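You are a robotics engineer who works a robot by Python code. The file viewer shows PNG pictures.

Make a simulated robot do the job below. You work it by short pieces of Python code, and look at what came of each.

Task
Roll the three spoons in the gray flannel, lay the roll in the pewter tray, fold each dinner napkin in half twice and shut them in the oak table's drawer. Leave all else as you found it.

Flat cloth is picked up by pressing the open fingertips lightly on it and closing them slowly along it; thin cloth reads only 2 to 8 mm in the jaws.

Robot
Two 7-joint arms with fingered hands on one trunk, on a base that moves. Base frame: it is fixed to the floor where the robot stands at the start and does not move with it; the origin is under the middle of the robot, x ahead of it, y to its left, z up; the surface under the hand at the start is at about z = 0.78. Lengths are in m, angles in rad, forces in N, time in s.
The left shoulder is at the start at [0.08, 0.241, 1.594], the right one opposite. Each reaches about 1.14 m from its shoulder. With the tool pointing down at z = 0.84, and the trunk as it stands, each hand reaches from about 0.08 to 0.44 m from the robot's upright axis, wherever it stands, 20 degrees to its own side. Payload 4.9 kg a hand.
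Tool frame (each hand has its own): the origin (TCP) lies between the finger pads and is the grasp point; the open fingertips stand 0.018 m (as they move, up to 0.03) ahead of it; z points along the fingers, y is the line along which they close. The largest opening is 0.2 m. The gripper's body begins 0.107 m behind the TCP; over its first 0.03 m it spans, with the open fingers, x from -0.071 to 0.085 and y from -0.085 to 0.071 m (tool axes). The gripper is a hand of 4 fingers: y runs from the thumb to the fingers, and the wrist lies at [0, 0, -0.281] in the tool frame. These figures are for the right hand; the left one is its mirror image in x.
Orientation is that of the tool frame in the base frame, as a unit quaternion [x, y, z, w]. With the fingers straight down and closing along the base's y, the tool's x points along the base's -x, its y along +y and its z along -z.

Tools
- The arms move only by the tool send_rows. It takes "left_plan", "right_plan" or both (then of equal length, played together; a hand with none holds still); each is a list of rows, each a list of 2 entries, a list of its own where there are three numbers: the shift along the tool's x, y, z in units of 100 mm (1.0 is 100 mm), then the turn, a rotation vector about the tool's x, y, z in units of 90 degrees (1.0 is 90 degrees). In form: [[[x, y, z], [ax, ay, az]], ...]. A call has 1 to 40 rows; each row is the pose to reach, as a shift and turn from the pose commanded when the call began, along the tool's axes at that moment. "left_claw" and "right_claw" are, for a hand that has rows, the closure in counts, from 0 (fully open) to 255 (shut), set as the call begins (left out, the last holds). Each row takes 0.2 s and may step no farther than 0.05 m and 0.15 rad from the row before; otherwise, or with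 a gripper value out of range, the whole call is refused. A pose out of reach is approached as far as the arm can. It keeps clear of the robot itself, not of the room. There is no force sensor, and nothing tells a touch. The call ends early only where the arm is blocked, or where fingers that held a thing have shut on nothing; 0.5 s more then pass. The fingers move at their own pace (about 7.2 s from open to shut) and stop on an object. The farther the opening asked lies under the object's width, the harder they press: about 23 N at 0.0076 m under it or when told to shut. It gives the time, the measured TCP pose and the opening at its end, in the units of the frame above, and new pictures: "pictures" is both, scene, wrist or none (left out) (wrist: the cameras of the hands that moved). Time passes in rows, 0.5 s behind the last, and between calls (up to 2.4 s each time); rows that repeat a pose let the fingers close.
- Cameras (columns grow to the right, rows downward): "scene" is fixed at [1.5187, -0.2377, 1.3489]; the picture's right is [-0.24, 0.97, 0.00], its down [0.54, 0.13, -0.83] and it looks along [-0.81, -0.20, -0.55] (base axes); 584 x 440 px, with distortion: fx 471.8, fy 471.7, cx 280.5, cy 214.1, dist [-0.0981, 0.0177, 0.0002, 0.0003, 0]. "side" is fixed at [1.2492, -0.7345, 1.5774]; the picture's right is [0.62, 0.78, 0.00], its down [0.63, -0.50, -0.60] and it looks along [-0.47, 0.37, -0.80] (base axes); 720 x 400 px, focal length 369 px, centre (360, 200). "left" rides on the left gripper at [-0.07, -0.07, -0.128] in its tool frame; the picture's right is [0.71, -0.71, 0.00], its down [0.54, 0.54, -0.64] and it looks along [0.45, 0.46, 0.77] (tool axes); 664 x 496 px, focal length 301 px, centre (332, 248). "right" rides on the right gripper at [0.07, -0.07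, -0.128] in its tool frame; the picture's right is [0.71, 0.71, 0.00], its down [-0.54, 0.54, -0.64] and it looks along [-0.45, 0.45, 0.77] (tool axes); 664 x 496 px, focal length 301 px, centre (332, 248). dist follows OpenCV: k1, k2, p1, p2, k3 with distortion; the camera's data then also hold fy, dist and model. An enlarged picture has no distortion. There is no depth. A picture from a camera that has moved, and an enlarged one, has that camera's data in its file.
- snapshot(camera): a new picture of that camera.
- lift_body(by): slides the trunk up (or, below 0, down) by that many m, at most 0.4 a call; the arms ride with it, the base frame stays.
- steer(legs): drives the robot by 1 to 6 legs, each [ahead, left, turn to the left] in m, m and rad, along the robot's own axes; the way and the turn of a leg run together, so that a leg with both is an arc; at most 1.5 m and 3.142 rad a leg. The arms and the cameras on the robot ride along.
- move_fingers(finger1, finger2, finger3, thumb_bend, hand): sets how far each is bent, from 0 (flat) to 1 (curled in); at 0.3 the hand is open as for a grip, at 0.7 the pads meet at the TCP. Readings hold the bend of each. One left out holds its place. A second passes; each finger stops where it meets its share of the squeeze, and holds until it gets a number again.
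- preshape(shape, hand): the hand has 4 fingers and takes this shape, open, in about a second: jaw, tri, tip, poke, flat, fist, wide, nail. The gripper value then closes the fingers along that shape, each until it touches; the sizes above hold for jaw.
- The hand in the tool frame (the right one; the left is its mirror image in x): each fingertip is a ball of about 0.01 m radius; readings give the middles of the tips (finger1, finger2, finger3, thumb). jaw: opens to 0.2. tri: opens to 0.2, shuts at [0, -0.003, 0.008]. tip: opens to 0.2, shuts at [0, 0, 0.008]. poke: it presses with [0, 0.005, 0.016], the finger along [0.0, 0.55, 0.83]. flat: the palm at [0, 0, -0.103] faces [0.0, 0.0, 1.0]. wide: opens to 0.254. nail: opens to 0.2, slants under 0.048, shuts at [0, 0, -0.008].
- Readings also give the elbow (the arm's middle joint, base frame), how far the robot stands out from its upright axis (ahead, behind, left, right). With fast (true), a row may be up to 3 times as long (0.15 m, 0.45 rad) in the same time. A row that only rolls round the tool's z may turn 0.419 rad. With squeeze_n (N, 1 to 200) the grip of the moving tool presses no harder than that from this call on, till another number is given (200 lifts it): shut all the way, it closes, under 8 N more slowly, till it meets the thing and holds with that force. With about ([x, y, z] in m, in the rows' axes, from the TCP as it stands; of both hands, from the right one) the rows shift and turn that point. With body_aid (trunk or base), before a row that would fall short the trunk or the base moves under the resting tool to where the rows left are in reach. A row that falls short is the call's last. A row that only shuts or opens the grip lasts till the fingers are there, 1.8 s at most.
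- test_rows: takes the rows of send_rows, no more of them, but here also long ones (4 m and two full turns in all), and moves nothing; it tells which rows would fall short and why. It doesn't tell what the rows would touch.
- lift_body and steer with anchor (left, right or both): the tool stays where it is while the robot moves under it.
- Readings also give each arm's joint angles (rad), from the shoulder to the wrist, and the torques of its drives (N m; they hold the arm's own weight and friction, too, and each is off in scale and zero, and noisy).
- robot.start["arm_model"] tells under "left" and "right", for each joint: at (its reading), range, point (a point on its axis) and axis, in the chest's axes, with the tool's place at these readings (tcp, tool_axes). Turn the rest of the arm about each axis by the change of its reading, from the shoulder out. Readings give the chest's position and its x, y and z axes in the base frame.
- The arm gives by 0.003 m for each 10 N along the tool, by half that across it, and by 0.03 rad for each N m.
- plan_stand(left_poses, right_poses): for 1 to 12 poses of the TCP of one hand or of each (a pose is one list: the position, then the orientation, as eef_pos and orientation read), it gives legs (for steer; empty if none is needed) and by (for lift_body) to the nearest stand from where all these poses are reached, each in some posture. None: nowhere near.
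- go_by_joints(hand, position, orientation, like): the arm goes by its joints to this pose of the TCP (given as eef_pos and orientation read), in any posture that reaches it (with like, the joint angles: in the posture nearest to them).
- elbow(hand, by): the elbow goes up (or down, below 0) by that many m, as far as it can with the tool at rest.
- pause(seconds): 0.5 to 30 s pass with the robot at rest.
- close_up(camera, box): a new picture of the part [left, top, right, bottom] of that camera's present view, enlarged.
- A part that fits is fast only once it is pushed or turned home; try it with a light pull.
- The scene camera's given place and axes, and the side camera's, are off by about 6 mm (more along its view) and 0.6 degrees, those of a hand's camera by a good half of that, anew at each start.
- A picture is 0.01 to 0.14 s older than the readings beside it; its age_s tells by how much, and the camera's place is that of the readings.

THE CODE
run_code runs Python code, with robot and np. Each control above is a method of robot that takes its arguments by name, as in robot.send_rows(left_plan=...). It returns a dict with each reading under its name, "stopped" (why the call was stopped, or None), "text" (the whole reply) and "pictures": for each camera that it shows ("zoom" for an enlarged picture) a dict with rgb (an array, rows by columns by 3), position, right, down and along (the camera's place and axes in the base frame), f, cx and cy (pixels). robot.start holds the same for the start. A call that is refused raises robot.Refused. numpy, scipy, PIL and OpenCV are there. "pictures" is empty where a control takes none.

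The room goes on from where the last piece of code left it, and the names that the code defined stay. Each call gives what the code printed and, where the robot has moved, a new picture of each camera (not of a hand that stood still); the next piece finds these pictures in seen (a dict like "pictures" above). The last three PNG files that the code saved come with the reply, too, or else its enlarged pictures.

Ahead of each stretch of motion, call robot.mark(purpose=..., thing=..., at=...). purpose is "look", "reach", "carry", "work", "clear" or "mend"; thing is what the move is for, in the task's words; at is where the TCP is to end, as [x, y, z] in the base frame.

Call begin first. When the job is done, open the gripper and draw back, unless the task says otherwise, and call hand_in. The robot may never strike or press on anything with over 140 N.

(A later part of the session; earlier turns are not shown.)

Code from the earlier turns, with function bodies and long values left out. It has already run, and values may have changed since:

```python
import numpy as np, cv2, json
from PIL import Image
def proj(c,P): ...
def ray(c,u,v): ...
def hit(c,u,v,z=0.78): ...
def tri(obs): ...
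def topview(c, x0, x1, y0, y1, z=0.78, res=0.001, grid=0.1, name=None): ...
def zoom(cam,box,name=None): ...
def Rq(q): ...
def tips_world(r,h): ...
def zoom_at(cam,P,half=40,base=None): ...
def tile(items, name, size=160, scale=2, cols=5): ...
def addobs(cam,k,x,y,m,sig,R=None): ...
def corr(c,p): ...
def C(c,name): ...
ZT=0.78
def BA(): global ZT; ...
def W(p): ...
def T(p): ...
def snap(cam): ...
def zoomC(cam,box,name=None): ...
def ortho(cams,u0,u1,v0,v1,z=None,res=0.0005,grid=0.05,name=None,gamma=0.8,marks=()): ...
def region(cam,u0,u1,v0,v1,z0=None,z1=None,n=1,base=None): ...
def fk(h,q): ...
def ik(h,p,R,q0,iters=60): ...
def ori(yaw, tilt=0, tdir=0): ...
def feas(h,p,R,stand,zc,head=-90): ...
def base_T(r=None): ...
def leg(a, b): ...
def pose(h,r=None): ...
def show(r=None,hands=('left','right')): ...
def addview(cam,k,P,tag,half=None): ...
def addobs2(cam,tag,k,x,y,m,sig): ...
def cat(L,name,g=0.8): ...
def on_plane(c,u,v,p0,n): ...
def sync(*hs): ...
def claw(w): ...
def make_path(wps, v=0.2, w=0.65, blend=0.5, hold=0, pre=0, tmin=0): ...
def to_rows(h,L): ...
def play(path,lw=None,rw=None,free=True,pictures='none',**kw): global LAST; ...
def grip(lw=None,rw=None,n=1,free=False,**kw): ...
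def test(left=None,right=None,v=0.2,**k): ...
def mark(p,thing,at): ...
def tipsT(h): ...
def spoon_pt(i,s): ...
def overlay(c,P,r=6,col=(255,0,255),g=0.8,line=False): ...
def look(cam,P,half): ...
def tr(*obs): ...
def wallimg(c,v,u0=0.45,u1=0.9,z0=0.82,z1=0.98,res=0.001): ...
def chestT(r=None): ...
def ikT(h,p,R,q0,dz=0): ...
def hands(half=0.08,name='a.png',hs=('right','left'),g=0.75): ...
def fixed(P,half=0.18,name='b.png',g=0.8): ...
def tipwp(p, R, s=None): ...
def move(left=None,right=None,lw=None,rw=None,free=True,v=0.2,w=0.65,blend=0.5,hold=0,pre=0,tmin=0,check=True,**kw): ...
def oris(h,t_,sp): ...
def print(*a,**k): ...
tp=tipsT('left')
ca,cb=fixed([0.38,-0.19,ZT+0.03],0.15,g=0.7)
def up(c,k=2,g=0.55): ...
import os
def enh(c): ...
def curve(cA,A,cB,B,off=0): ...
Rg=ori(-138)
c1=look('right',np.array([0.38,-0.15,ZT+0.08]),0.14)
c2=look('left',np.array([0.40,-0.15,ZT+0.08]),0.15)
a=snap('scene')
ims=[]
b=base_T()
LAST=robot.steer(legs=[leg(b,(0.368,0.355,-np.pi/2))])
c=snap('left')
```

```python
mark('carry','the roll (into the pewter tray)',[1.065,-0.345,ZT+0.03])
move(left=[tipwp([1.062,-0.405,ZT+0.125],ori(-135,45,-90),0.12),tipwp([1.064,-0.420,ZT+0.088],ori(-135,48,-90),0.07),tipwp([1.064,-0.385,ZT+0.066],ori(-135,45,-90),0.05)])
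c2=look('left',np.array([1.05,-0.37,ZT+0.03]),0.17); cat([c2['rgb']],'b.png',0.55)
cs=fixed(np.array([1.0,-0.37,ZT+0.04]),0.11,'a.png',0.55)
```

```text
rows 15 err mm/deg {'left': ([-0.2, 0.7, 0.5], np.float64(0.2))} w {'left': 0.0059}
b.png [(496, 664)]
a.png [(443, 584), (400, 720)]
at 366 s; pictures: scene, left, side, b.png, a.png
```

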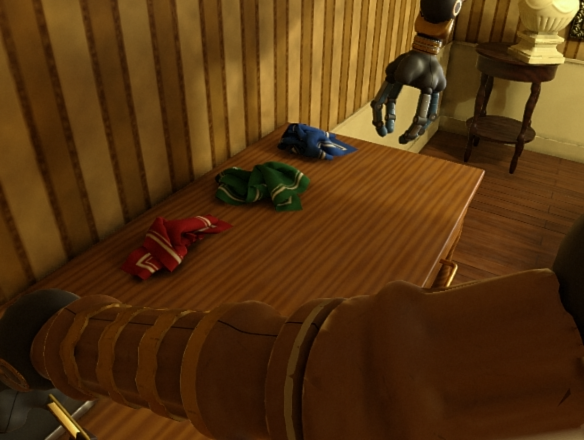

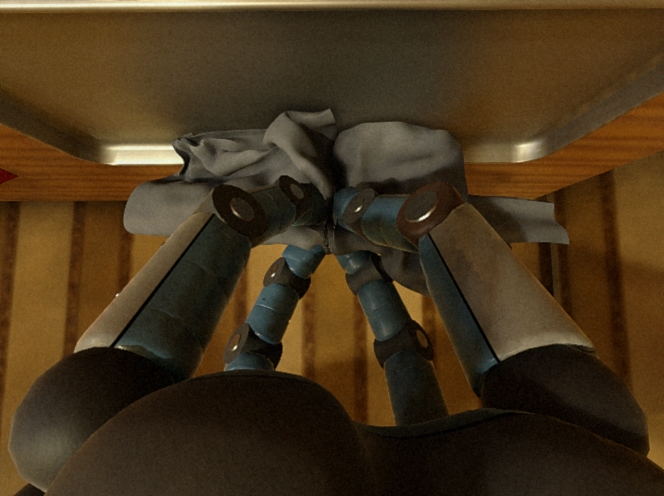

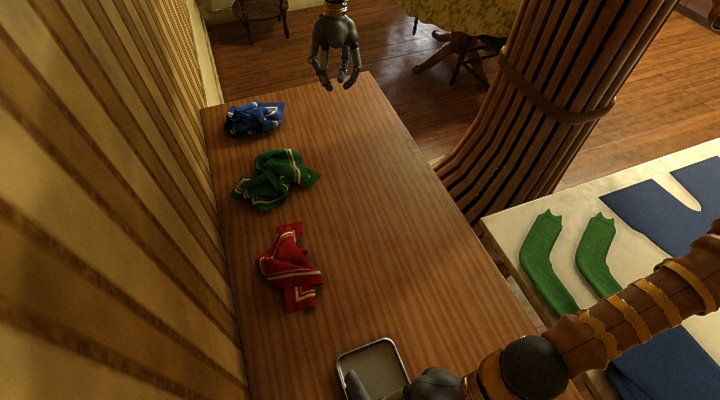

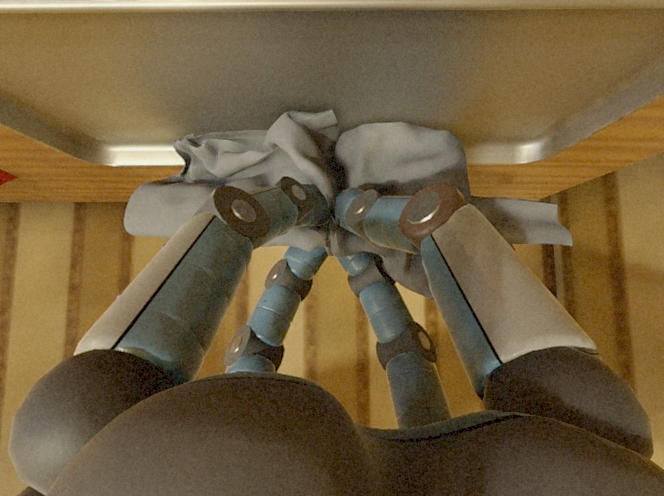

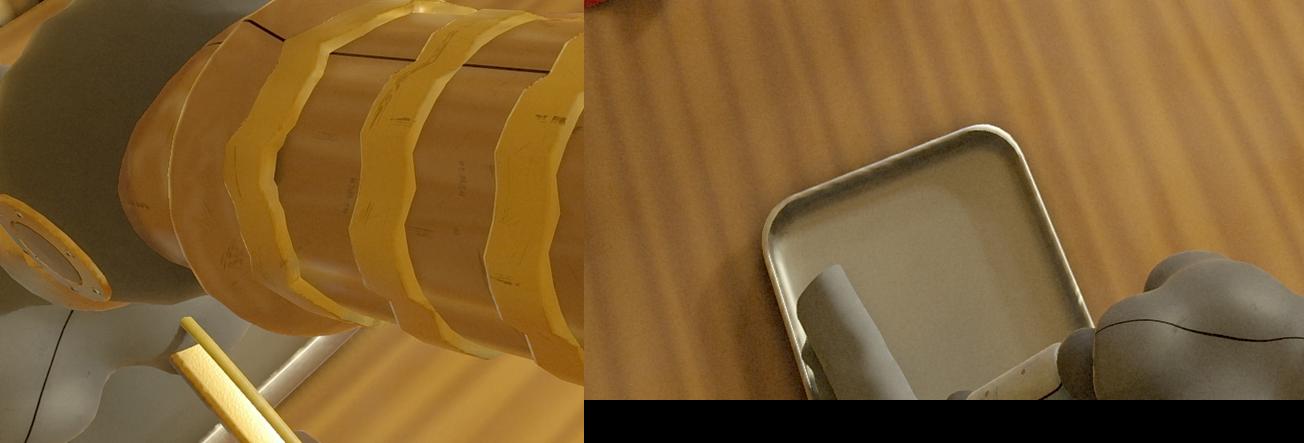

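```python
move(left=[tipwp([1.064,-0.345,ZT+0.060],ori(-135,42,-90),0.05),tipwp([1.064,-0.332,ZT+0.046],ori(-135,36,-90),0.04)])
c2=look('left',np.array([1.05,-0.36,ZT+0.03]),0.17); cat([c2['rgb']],'b.png',0.55)
cs=fixed(np.array([1.0,-0.35,ZT+0.04]),0.11,'a.png',0.55)
```

```text
rows 9 err mm/deg {'left': ([0.4, -0.4, -0.3], np.float64(0.2))} w {'left': 0.0059}
b.png [(496, 664)]
a.png [(443, 584), (400, 720)]
at 368 s; pictures: scene, left, side, b.png, a.png
```

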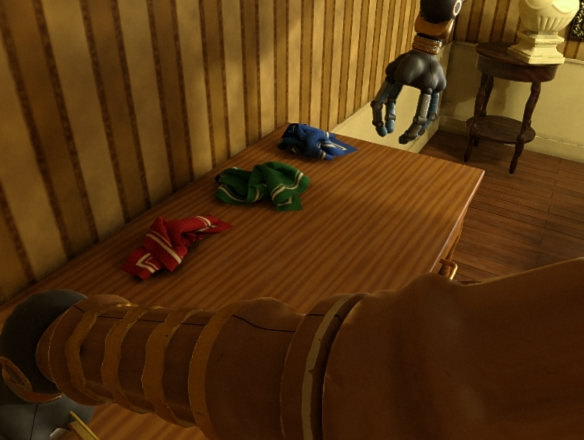

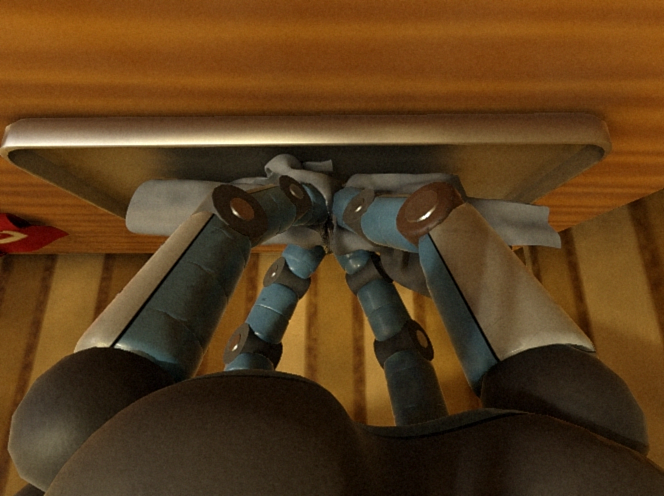

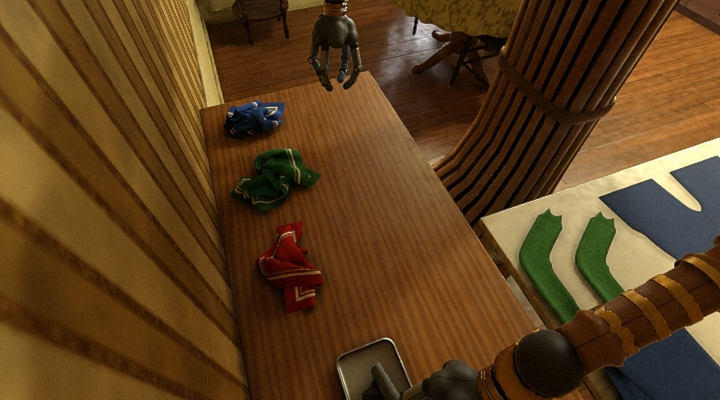

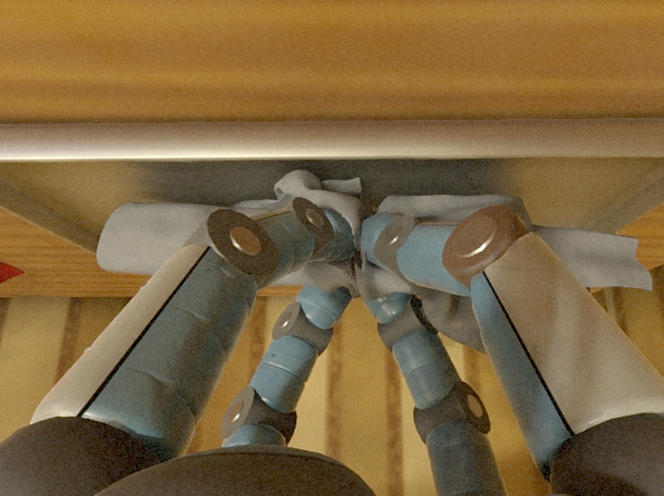

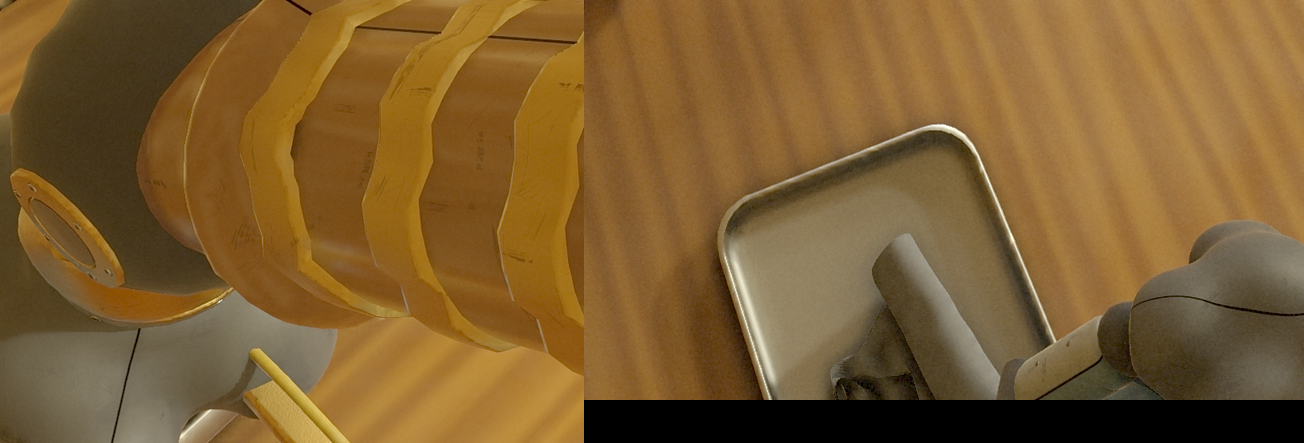

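```python
move(left=[tipwp([1.064,-0.330,ZT+0.032],ori(-135,26,-90),0.03),tipwp([1.064,-0.340,ZT+0.0215],ori(-135,2,-90),0.03)],free=False)
print(tipsT('left')-[0,0,ZT])
c2=look('left',np.array([1.05,-0.35,ZT+0.02]),0.17); cat([c2['rgb']],'b.png',0.55)
cs=fixed(np.array([1.0,-0.35,ZT+0.03]),0.11,'a.png',0.55)
```

```text
rows 8 err mm/deg {'left': ([0.1, 0.5, 0.6], np.float64(0.3))} w {'left': 0.0062}
[[ 1.05464962 -0.32846649  0.02137586]
 [ 1.05290568 -0.35174654  0.02357535]
 [ 1.07170178 -0.35003557  0.02184355]
 [ 1.07338994 -0.33034971  0.02006672]]
b.png [(496, 664)]
a.png [(443, 584), (400, 720)]
at 371 s; pictures: scene, left, side, b.png, a.png
```

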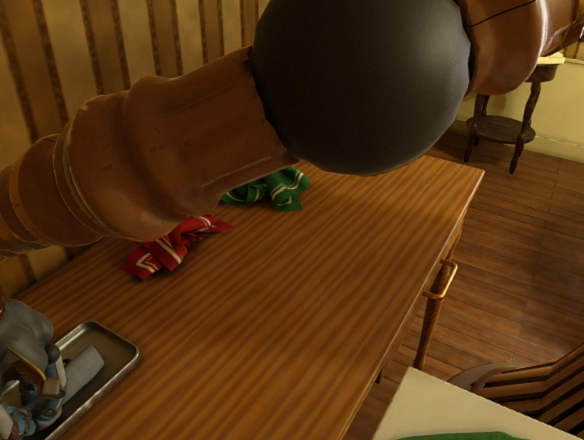

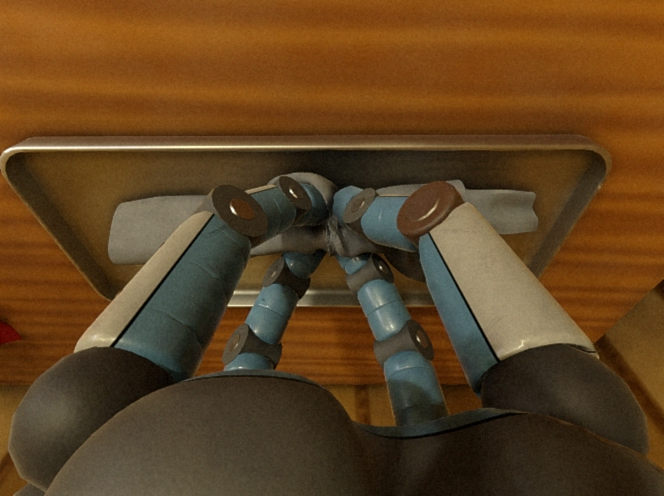

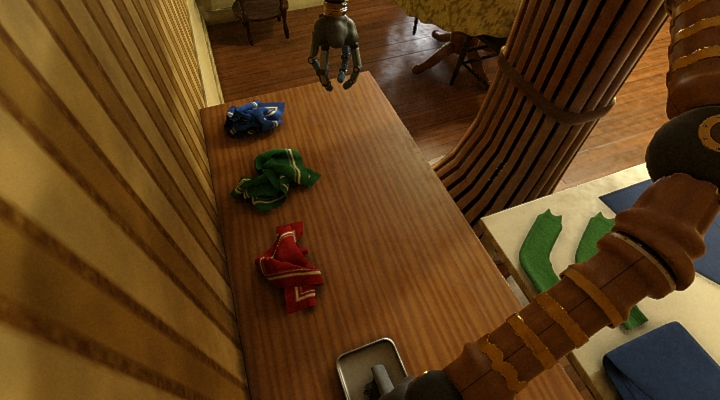

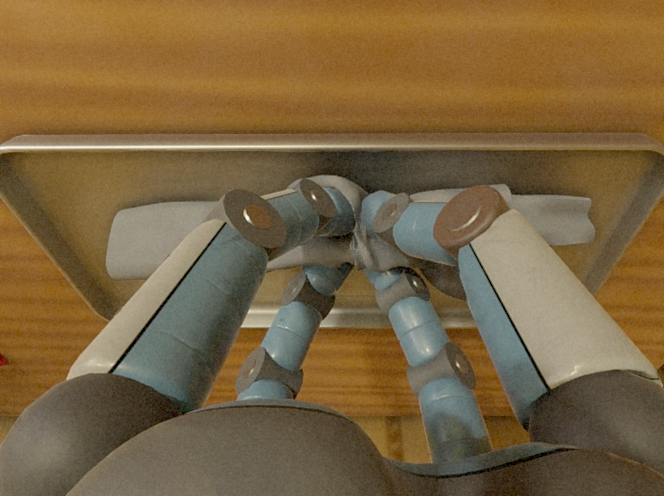

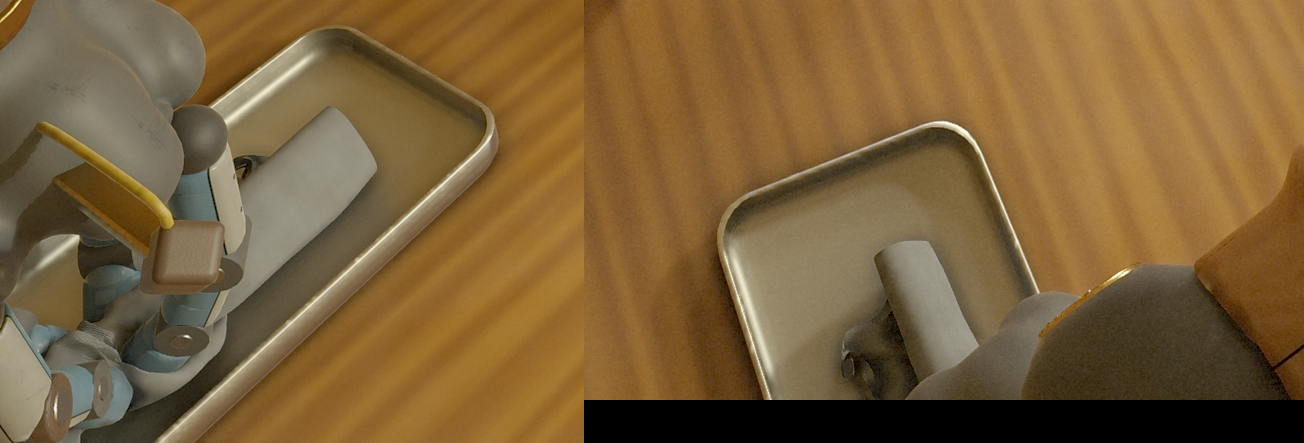

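```python
R0=ori(-135,2,-90)
mark('clear','the roll',[1.05,-0.33,ZT+0.13])
move(left=[tipwp([1.064,-0.342,ZT+0.020],R0,0.005)],lw=0.042,tmin=1.8,free=False)
move(left=[tipwp([1.062,-0.343,ZT+0.06],R0,0.05),tipwp([1.055,-0.375,ZT+0.135],ori(-135,8,-90),0.1)],lw=0.075)
c2=look('left',np.array([1.05,-0.35,ZT+0.02]),0.17); cat([enh(c2)],'b.png',0.7)
cs=fixed(np.array([1.03,-0.35,ZT+0.02]),0.11,'a.png',0.55)
```

```text
rows 9 err mm/deg {'left': ([0.1, -0.4, 0.0], np.float64(0.2))} w {'left': 0.0425}
rows 11 err mm/deg {'left': ([0.2, 0.0, 0.6], np.float64(0.6))} w {'left': 0.0744}
b.png [(496, 664)]
a.png [(443, 584), (400, 720)]
at 376 s; pictures: scene, left, side, b.png, a.png
```

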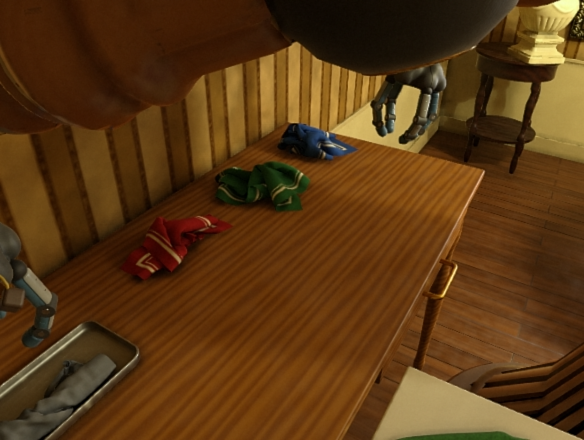

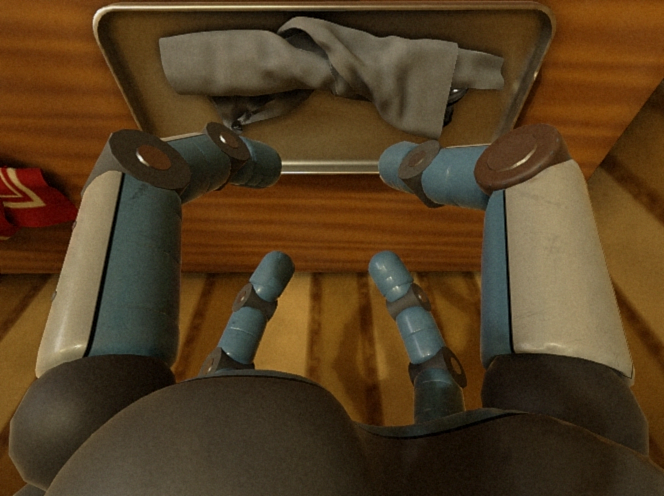

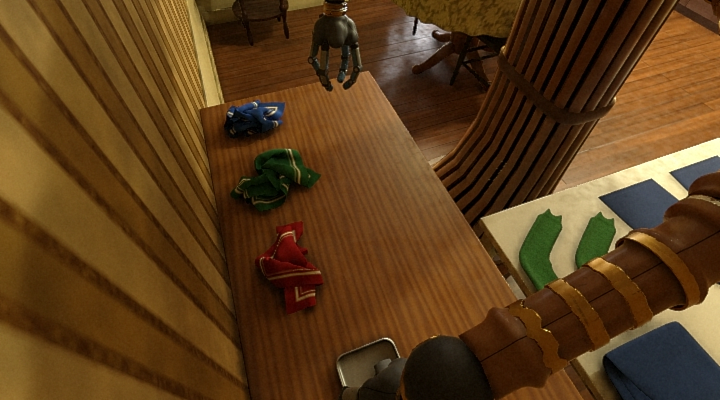

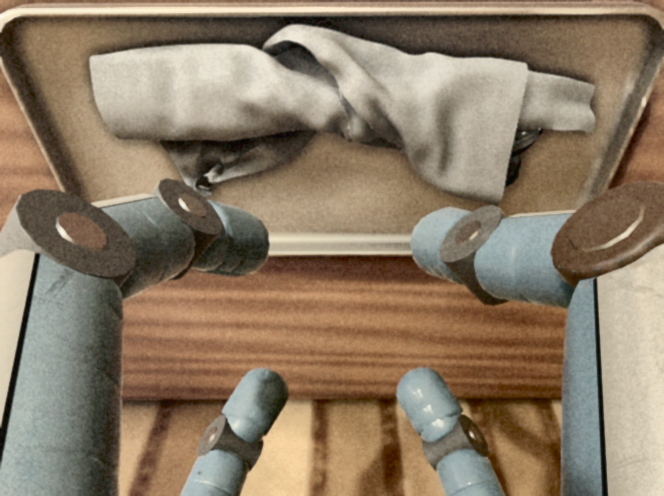

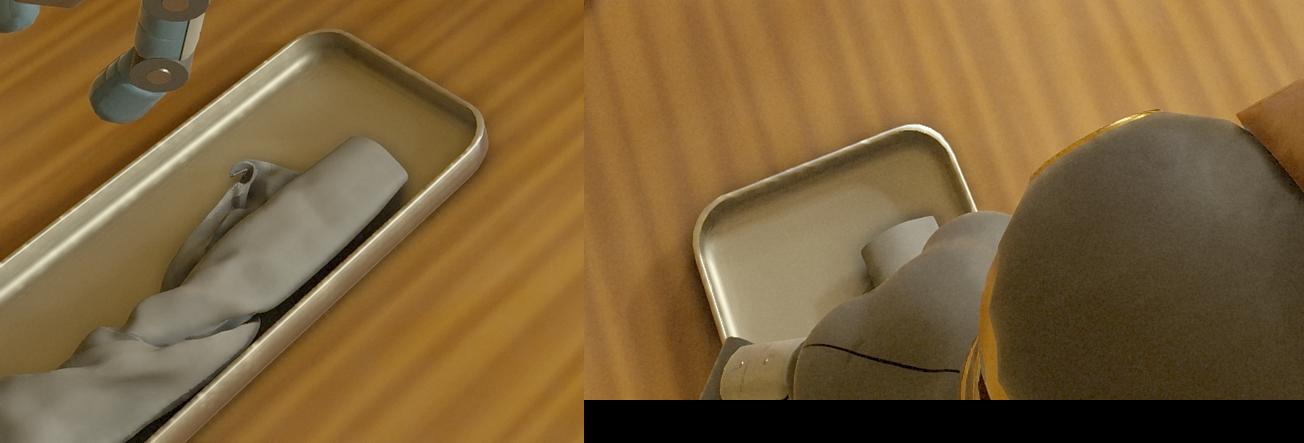

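```python
c3=look('left',np.array([1.135,-0.35,ZT+0.02]),0.05); c4=look('left',np.array([1.04,-0.35,ZT+0.02]),0.07)
cat([enh(c3),enh(c4)],'b.png',0.7)
ortho([c2],0.88,1.22,-0.44,-0.28,z=ZT+0.022,res=0.0003,grid=0.02,name='c.png',gamma=0.55)
```

```text
b.png [(496, 664), (496, 664)]
at 376 s; pictures: b.png, c.png
```

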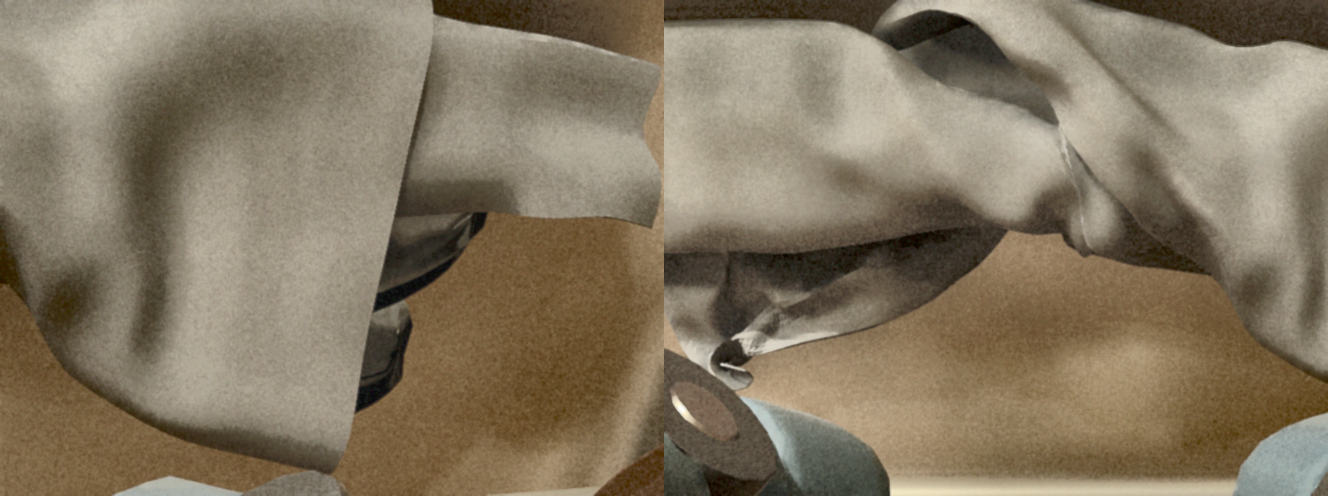

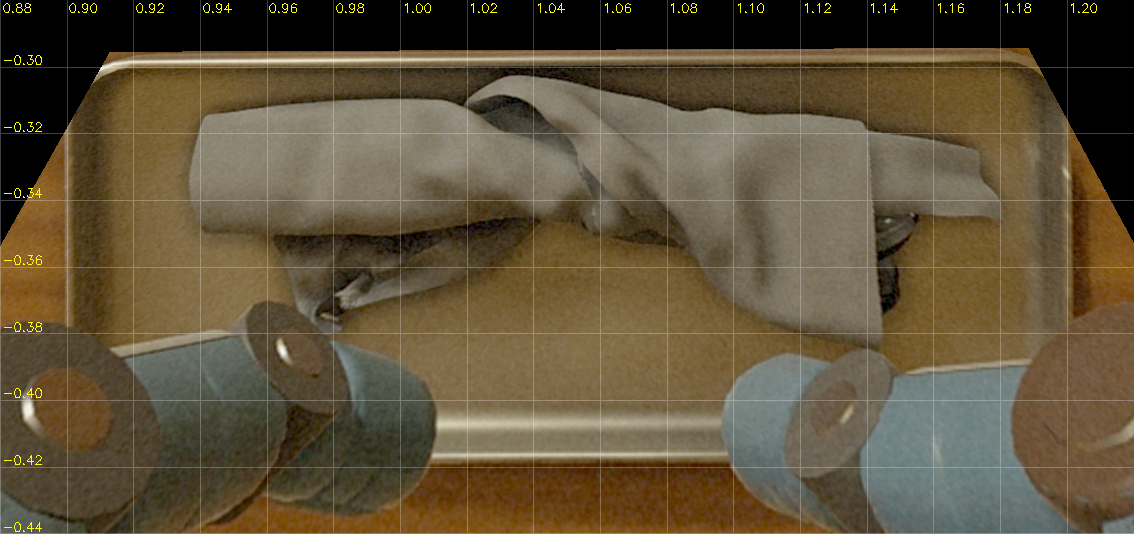

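```python
mark('reach','green dinner napkin',[0.62,-0.30,ZT+0.22])
move(left=[([0.95,-0.33,ZT+0.19],ori(-135,5,-90),0.2),([0.66,-0.33,ZT+0.22],ori(-135,0,-90),0.22)],lw=0.055)
NP={'blue':[0.10,-0.44],'green':[0.36,-0.44],'red':[0.66,-0.46]}
for i,(k,p) in enumerate(NP.items()):
    P=np.array(p+[ZT+0.02]); a=look('scene',P,0.15); b=look('side',P,0.2); cat([a['rgb'],b['rgb']],'abc'[i]+'.png',0.65)
```

```text
rows 13 err mm/deg {'left': ([0.7, 1.6, 0.4], np.float64(0.2))} w {'left': 0.0552}
a.png [(443, 584), (400, 720)]
b.png [(443, 584), (400, 720)]
c.png [(443, 584), (400, 720)]
at 380 s; pictures: scene, left, side, a.png, b.png, c.png
```

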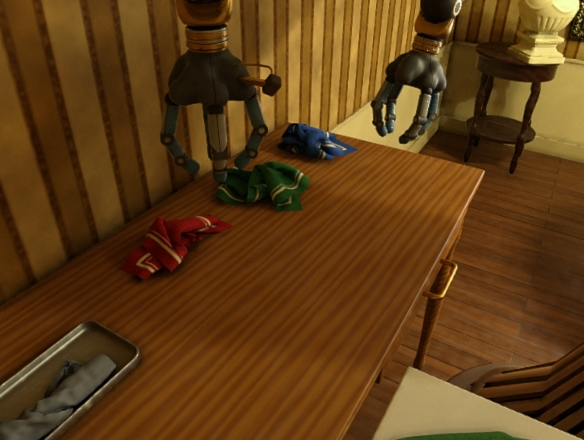

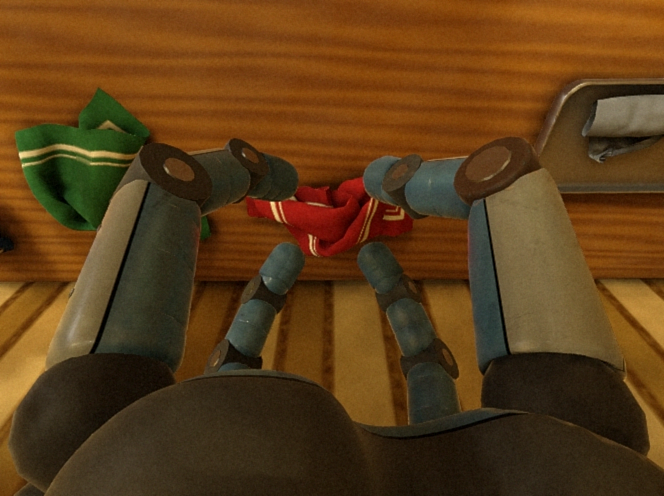

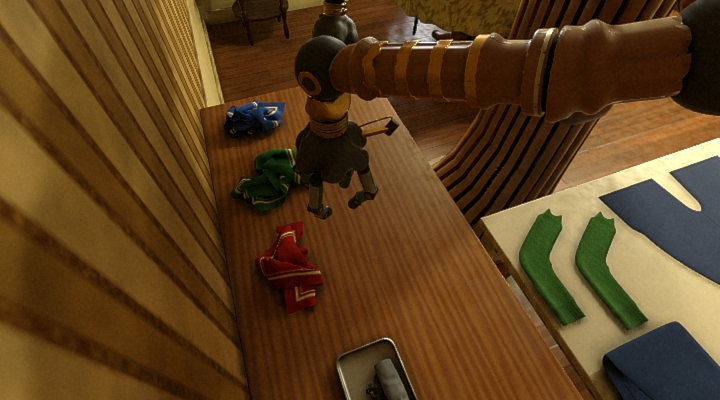

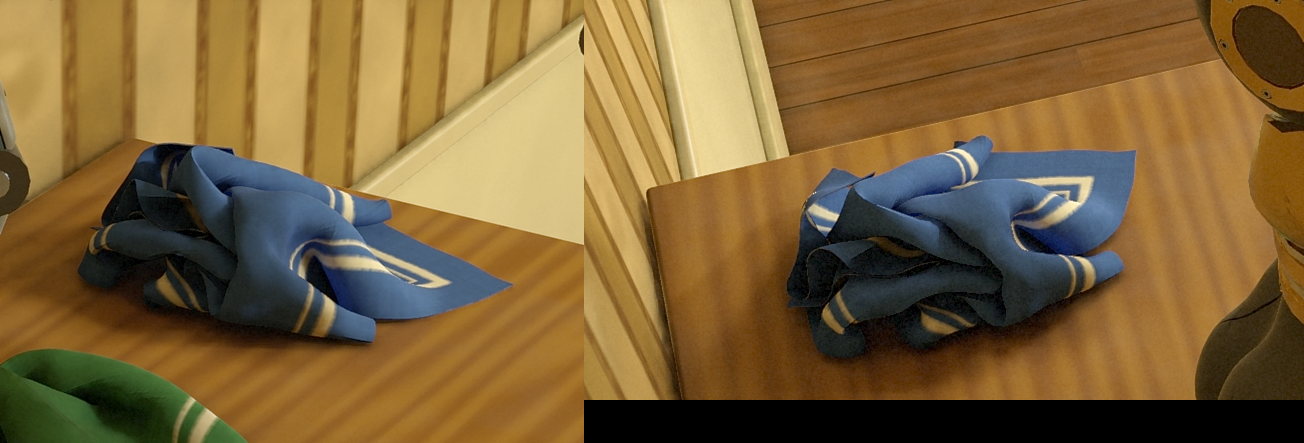

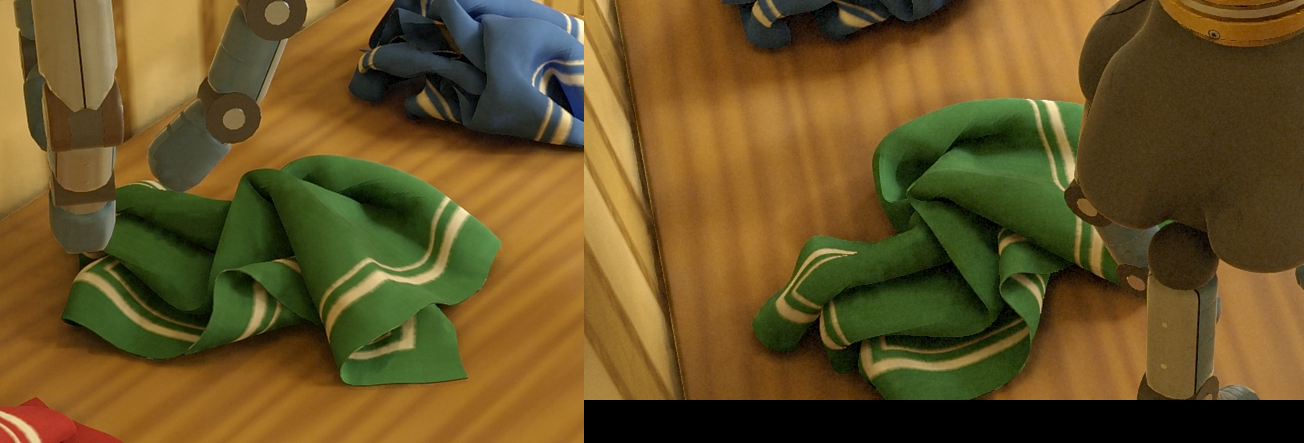

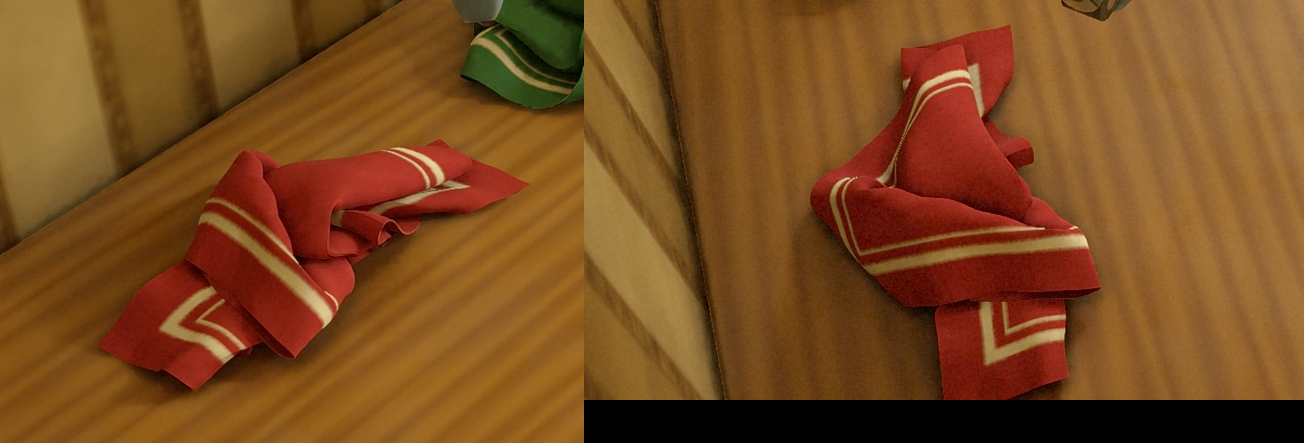

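```python
cg=look('left',np.array([0.38,-0.38,ZT+0.02]),0.13); cr=look('left',np.array([0.65,-0.45,ZT+0.02]),0.14)
cat([cg['rgb'],cr['rgb']],'a.png',0.6)
Z={k:(look('scene',np.array(p+[ZT+0.02]),0.15),look('side',np.array(p+[ZT+0.02]),0.2)) for k,p in NP.items()}
def t2(k,a,b): return tr((Z[k][0],*a),(Z[k][1],b[0]-584,b[1]))
print('blue corner'); t2('blue',(511,286),(1136,151))
print('blue stripe corner'); t2('blue',(447,284),(1093,177))
print('blue 2nd corner'); t2('blue',(135,180),(851,187))
print('red corner -u'); t2('red',(529,184),(1011,26))
print('red stripe'); t2('red',(161,329),(987,364))
print('red fold tip'); t2('red',(293,358),(1100,289))
print('red far'); print(T(hit(Z['red'][0],100,344,ZT+0.002)))
print('green A',T(hit(Z['green'][0],466,378,ZT+0.002)),T(hit(Z['green'][0],414,348,ZT+0.002)))
print('green B stripe'); t2('green',(108,259),(866,343))
```

```text
a.png [(496, 664), (496, 664)]
blue corner
[ 0.0714 -0.3262  0.0015] err 0.3
blue stripe corner
[ 0.0862 -0.355   0.0016] err 0.7
blue 2nd corner
[ 0.1591 -0.4879  0.069 ] err 16.6
red corner -u
[ 0.5484 -0.3944  0.0014] err 0.5
red stripe
[ 0.756  -0.4616  0.0123] err 0.5
red fold tip
[ 0.7356 -0.3939  0.01  ] err 0.3
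red far
[ 0.77159563 -0.48940331  0.78119145]
green A [ 0.41745779 -0.3027932   0.78119145] [ 0.40751544 -0.33770295  0.78119145]
green B stripe
[ 0.4416 -0.4985  0.0185] err 1.3
at 380 s; pictures: a.png
```

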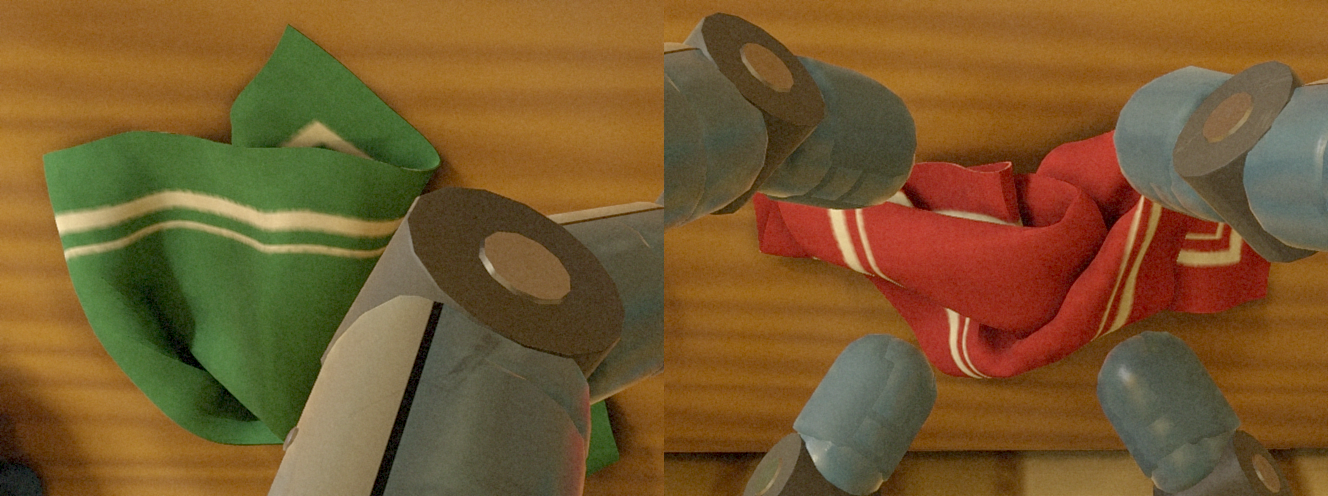

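```python
C=np.array([0.0714,-0.3262]); d=np.array([0.457,-0.889]); Rb=ori(-17.8)
Pp=np.r_[C+0.018*d,ZT]
mark('reach','blue dinner napkin',Pp+[0,0,0.0165])
move(right=[(Pp+[0.02,0.03,0.11],ori(-5),0.2),(Pp+[0,0,0.065],Rb,0.12)],rw=0.053)
cb=look('right',np.array([0.09,-0.36,ZT]),0.11); cat([cb['rgb']],'a.png',0.6)
tp=[Pp[:2]+0.0365*np.array([np.cos(a),np.sin(a)]) for a in np.radians(-17.8+np.arange(4)*90)]
ortho([cb],0.0,0.2,-0.45,-0.27,z=ZT+0.001,res=0.0003,grid=0.02,name='b.png',gamma=0.6,marks=tp)
fixed(np.array([0.09,-0.38,ZT+0.03]),0.12,'c.png',0.6)
```

```text
rows 12 err mm/deg {'right': ([-1.3, 0.0, -0.4], np.float64(0.3))} w {'right': 0.0536}
Traceback (most recent call last):
  File "code123", line 5, in <module>
    cb=look('right',np.array([0.09,-0.36,ZT]),0.11); cat([cb['rgb']],'a.png',0.6)
  File "code14", line 10, in look
    c=snap(cam); H,Wd=c['rgb'].shape[:2]; Pw=W(P); u,v=proj(c,Pw); hw=min(half*c['f']/((Pw-c['position'])@c['along']),Wd/2); hh=hw*H/Wd
  File "code7", line 7, in snap
    return C(robot.snapshot(camera=cam)['pictures'][cam],cam)
TypeError: 'numpy.ndarray' object is not callable
at 383 s; pictures: scene, right, side
```

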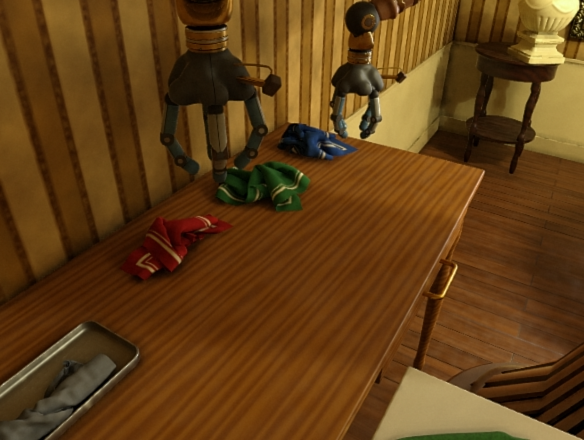

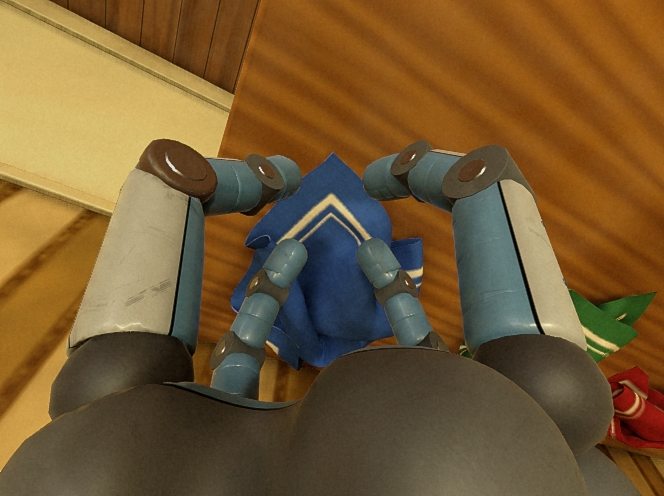

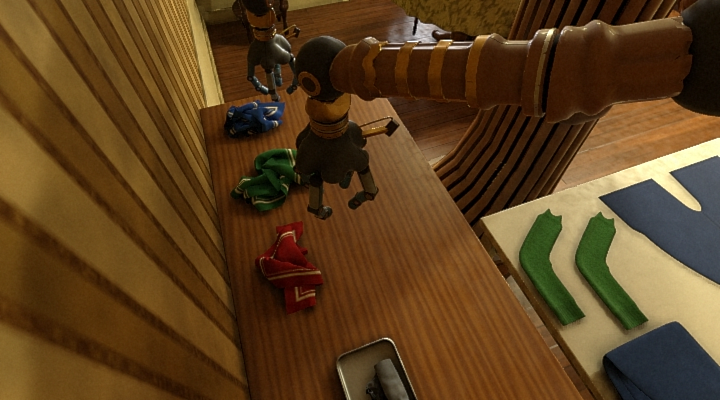

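```python
import linecache,re
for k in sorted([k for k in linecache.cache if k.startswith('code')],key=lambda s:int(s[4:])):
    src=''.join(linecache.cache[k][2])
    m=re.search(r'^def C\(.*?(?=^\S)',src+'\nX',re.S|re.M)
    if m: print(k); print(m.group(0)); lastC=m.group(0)
# names used by my helpers, to be kept
import types
used=set()
def names(co):
    s=set(co.co_names)
    for c in co.co_consts:
        if isinstance(c,types.CodeType): s|=names(c)
    return s
exec(lastC)
G=globals()
for n,f in list(G.items()):
    if isinstance(f,types.FunctionType) and f.__code__.co_filename.startswith('code') or n=='C': used|={x for x in names(f.__code__) if x in G}|{n}
print(sorted((n,type(G[n]).__name__) for n in used))
```

```text
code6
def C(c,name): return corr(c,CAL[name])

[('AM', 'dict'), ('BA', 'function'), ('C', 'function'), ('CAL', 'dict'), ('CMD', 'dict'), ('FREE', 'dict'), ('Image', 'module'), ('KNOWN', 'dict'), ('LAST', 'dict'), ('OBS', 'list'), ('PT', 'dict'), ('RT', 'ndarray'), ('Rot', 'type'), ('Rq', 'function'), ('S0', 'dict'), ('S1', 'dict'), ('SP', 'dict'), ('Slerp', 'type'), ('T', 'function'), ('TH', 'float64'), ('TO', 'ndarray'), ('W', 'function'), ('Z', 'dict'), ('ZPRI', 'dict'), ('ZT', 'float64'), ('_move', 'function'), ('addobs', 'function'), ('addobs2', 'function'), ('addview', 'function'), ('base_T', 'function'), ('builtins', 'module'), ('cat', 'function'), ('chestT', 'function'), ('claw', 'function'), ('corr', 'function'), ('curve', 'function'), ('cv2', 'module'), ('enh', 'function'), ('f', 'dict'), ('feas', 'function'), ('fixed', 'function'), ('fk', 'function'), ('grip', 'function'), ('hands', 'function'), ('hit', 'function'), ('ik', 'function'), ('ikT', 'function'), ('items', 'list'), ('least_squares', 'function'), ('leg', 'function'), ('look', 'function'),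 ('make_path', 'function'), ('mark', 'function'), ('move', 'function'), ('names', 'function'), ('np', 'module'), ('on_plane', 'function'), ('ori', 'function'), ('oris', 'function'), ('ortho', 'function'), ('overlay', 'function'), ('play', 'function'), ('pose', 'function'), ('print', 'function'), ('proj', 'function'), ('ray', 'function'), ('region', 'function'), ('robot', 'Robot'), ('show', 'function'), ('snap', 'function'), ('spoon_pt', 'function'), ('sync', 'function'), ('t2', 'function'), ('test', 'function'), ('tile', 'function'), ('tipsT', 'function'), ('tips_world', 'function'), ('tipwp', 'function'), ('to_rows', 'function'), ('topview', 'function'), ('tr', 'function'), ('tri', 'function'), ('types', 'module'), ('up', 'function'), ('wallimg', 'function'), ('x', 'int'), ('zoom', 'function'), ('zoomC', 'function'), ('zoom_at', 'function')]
at 383 s; pictures: none, as the robot has not moved
```

```python
cb=look('right',np.array([0.09,-0.36,ZT]),0.11); cat([cb['rgb']],'a.png',0.6)
tp=[Pp[:2]+0.0365*np.array([np.cos(a),np.sin(a)]) for a in np.radians(-17.8+np.arange(4)*90)]
ortho([cb],0.0,0.2,-0.45,-0.27,z=ZT+0.001,res=0.0003,grid=0.02,name='b.png',gamma=0.6,marks=tp)
fixed(np.array([0.09,-0.38,ZT+0.03]),0.12,'c.png',0.6)
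```

```text
a.png [(496, 664)]
c.png [(443, 584), (400, 720)]
at 383 s; pictures: a.png, b.png, c.png
```

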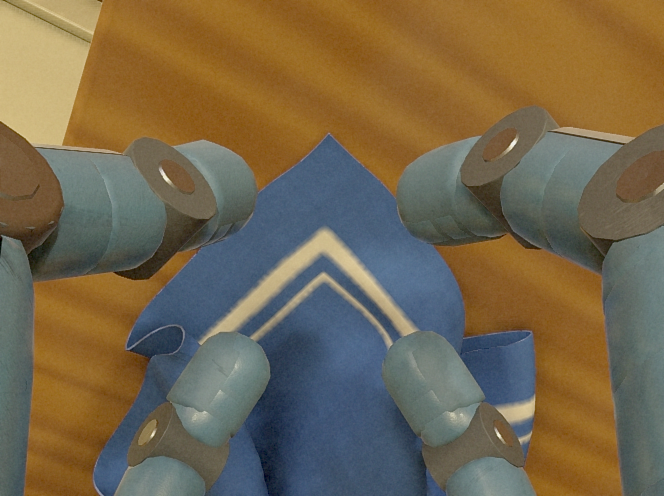

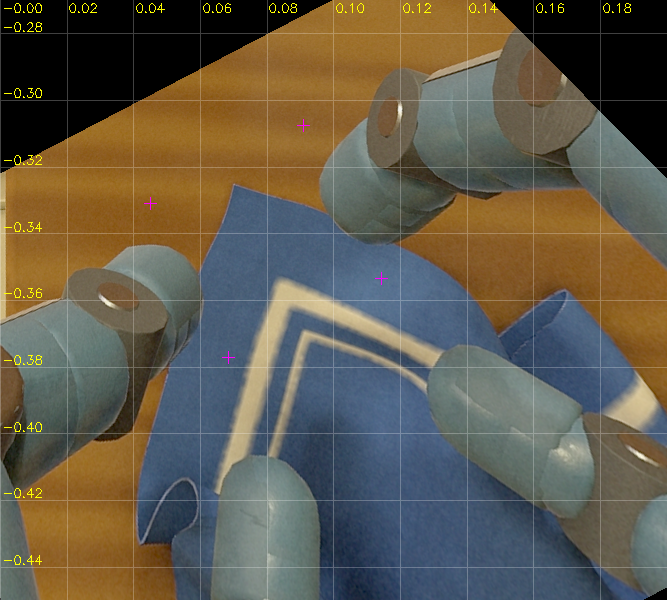

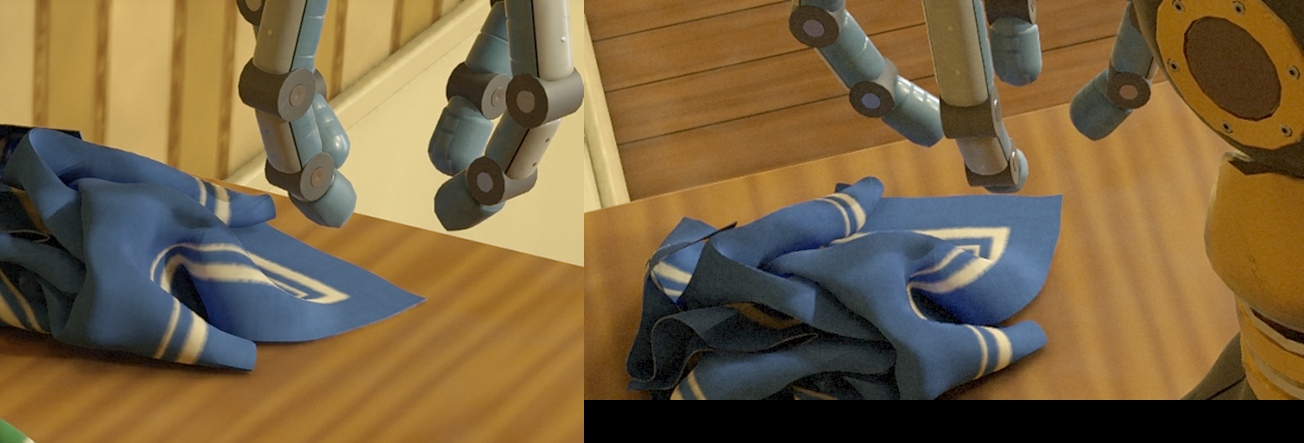

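```python
Pp=np.r_[np.array([0.0705,-0.3255])+0.018*d,ZT]
move(right=[(Pp+[0,0,0.026],Rb,0.08),(Pp+[0,0,0.017],Rb,0.03)],free=False)
move(right=[(Pp+[0,0,0.017],Rb)],rw=0.0,tmin=2.2,free=False,squeeze_n=12)
mark('carry','blue dinner napkin',Pp+[0,0,0.08])
move(right=[(Pp+[0,0,0.08],Rb,0.07)])
cb=look('right',Pp+[0,0,0.06],0.11); cat([cb['rgb']],'a.png',0.6)
fixed(np.array([0.09,-0.38,ZT+0.05]),0.12,'c.png',0.6)
```

```text
rows 7 err mm/deg {'right': ([0.6, -0.5, 3.2], np.float64(0.4))} w {'right': 0.0539}
rows 11 err mm/deg {'right': ([1.2, -0.2, 5.2], np.float64(0.5))} w {'right': 0.0}
rows 7 err mm/deg {'right': ([0.7, 0.4, 0.4], np.float64(0.5))} w {'right': 0.0}
a.png [(496, 664)]
c.png [(443, 584), (400, 720)]
at 392 s; pictures: scene, right, side, a.png, c.png
```

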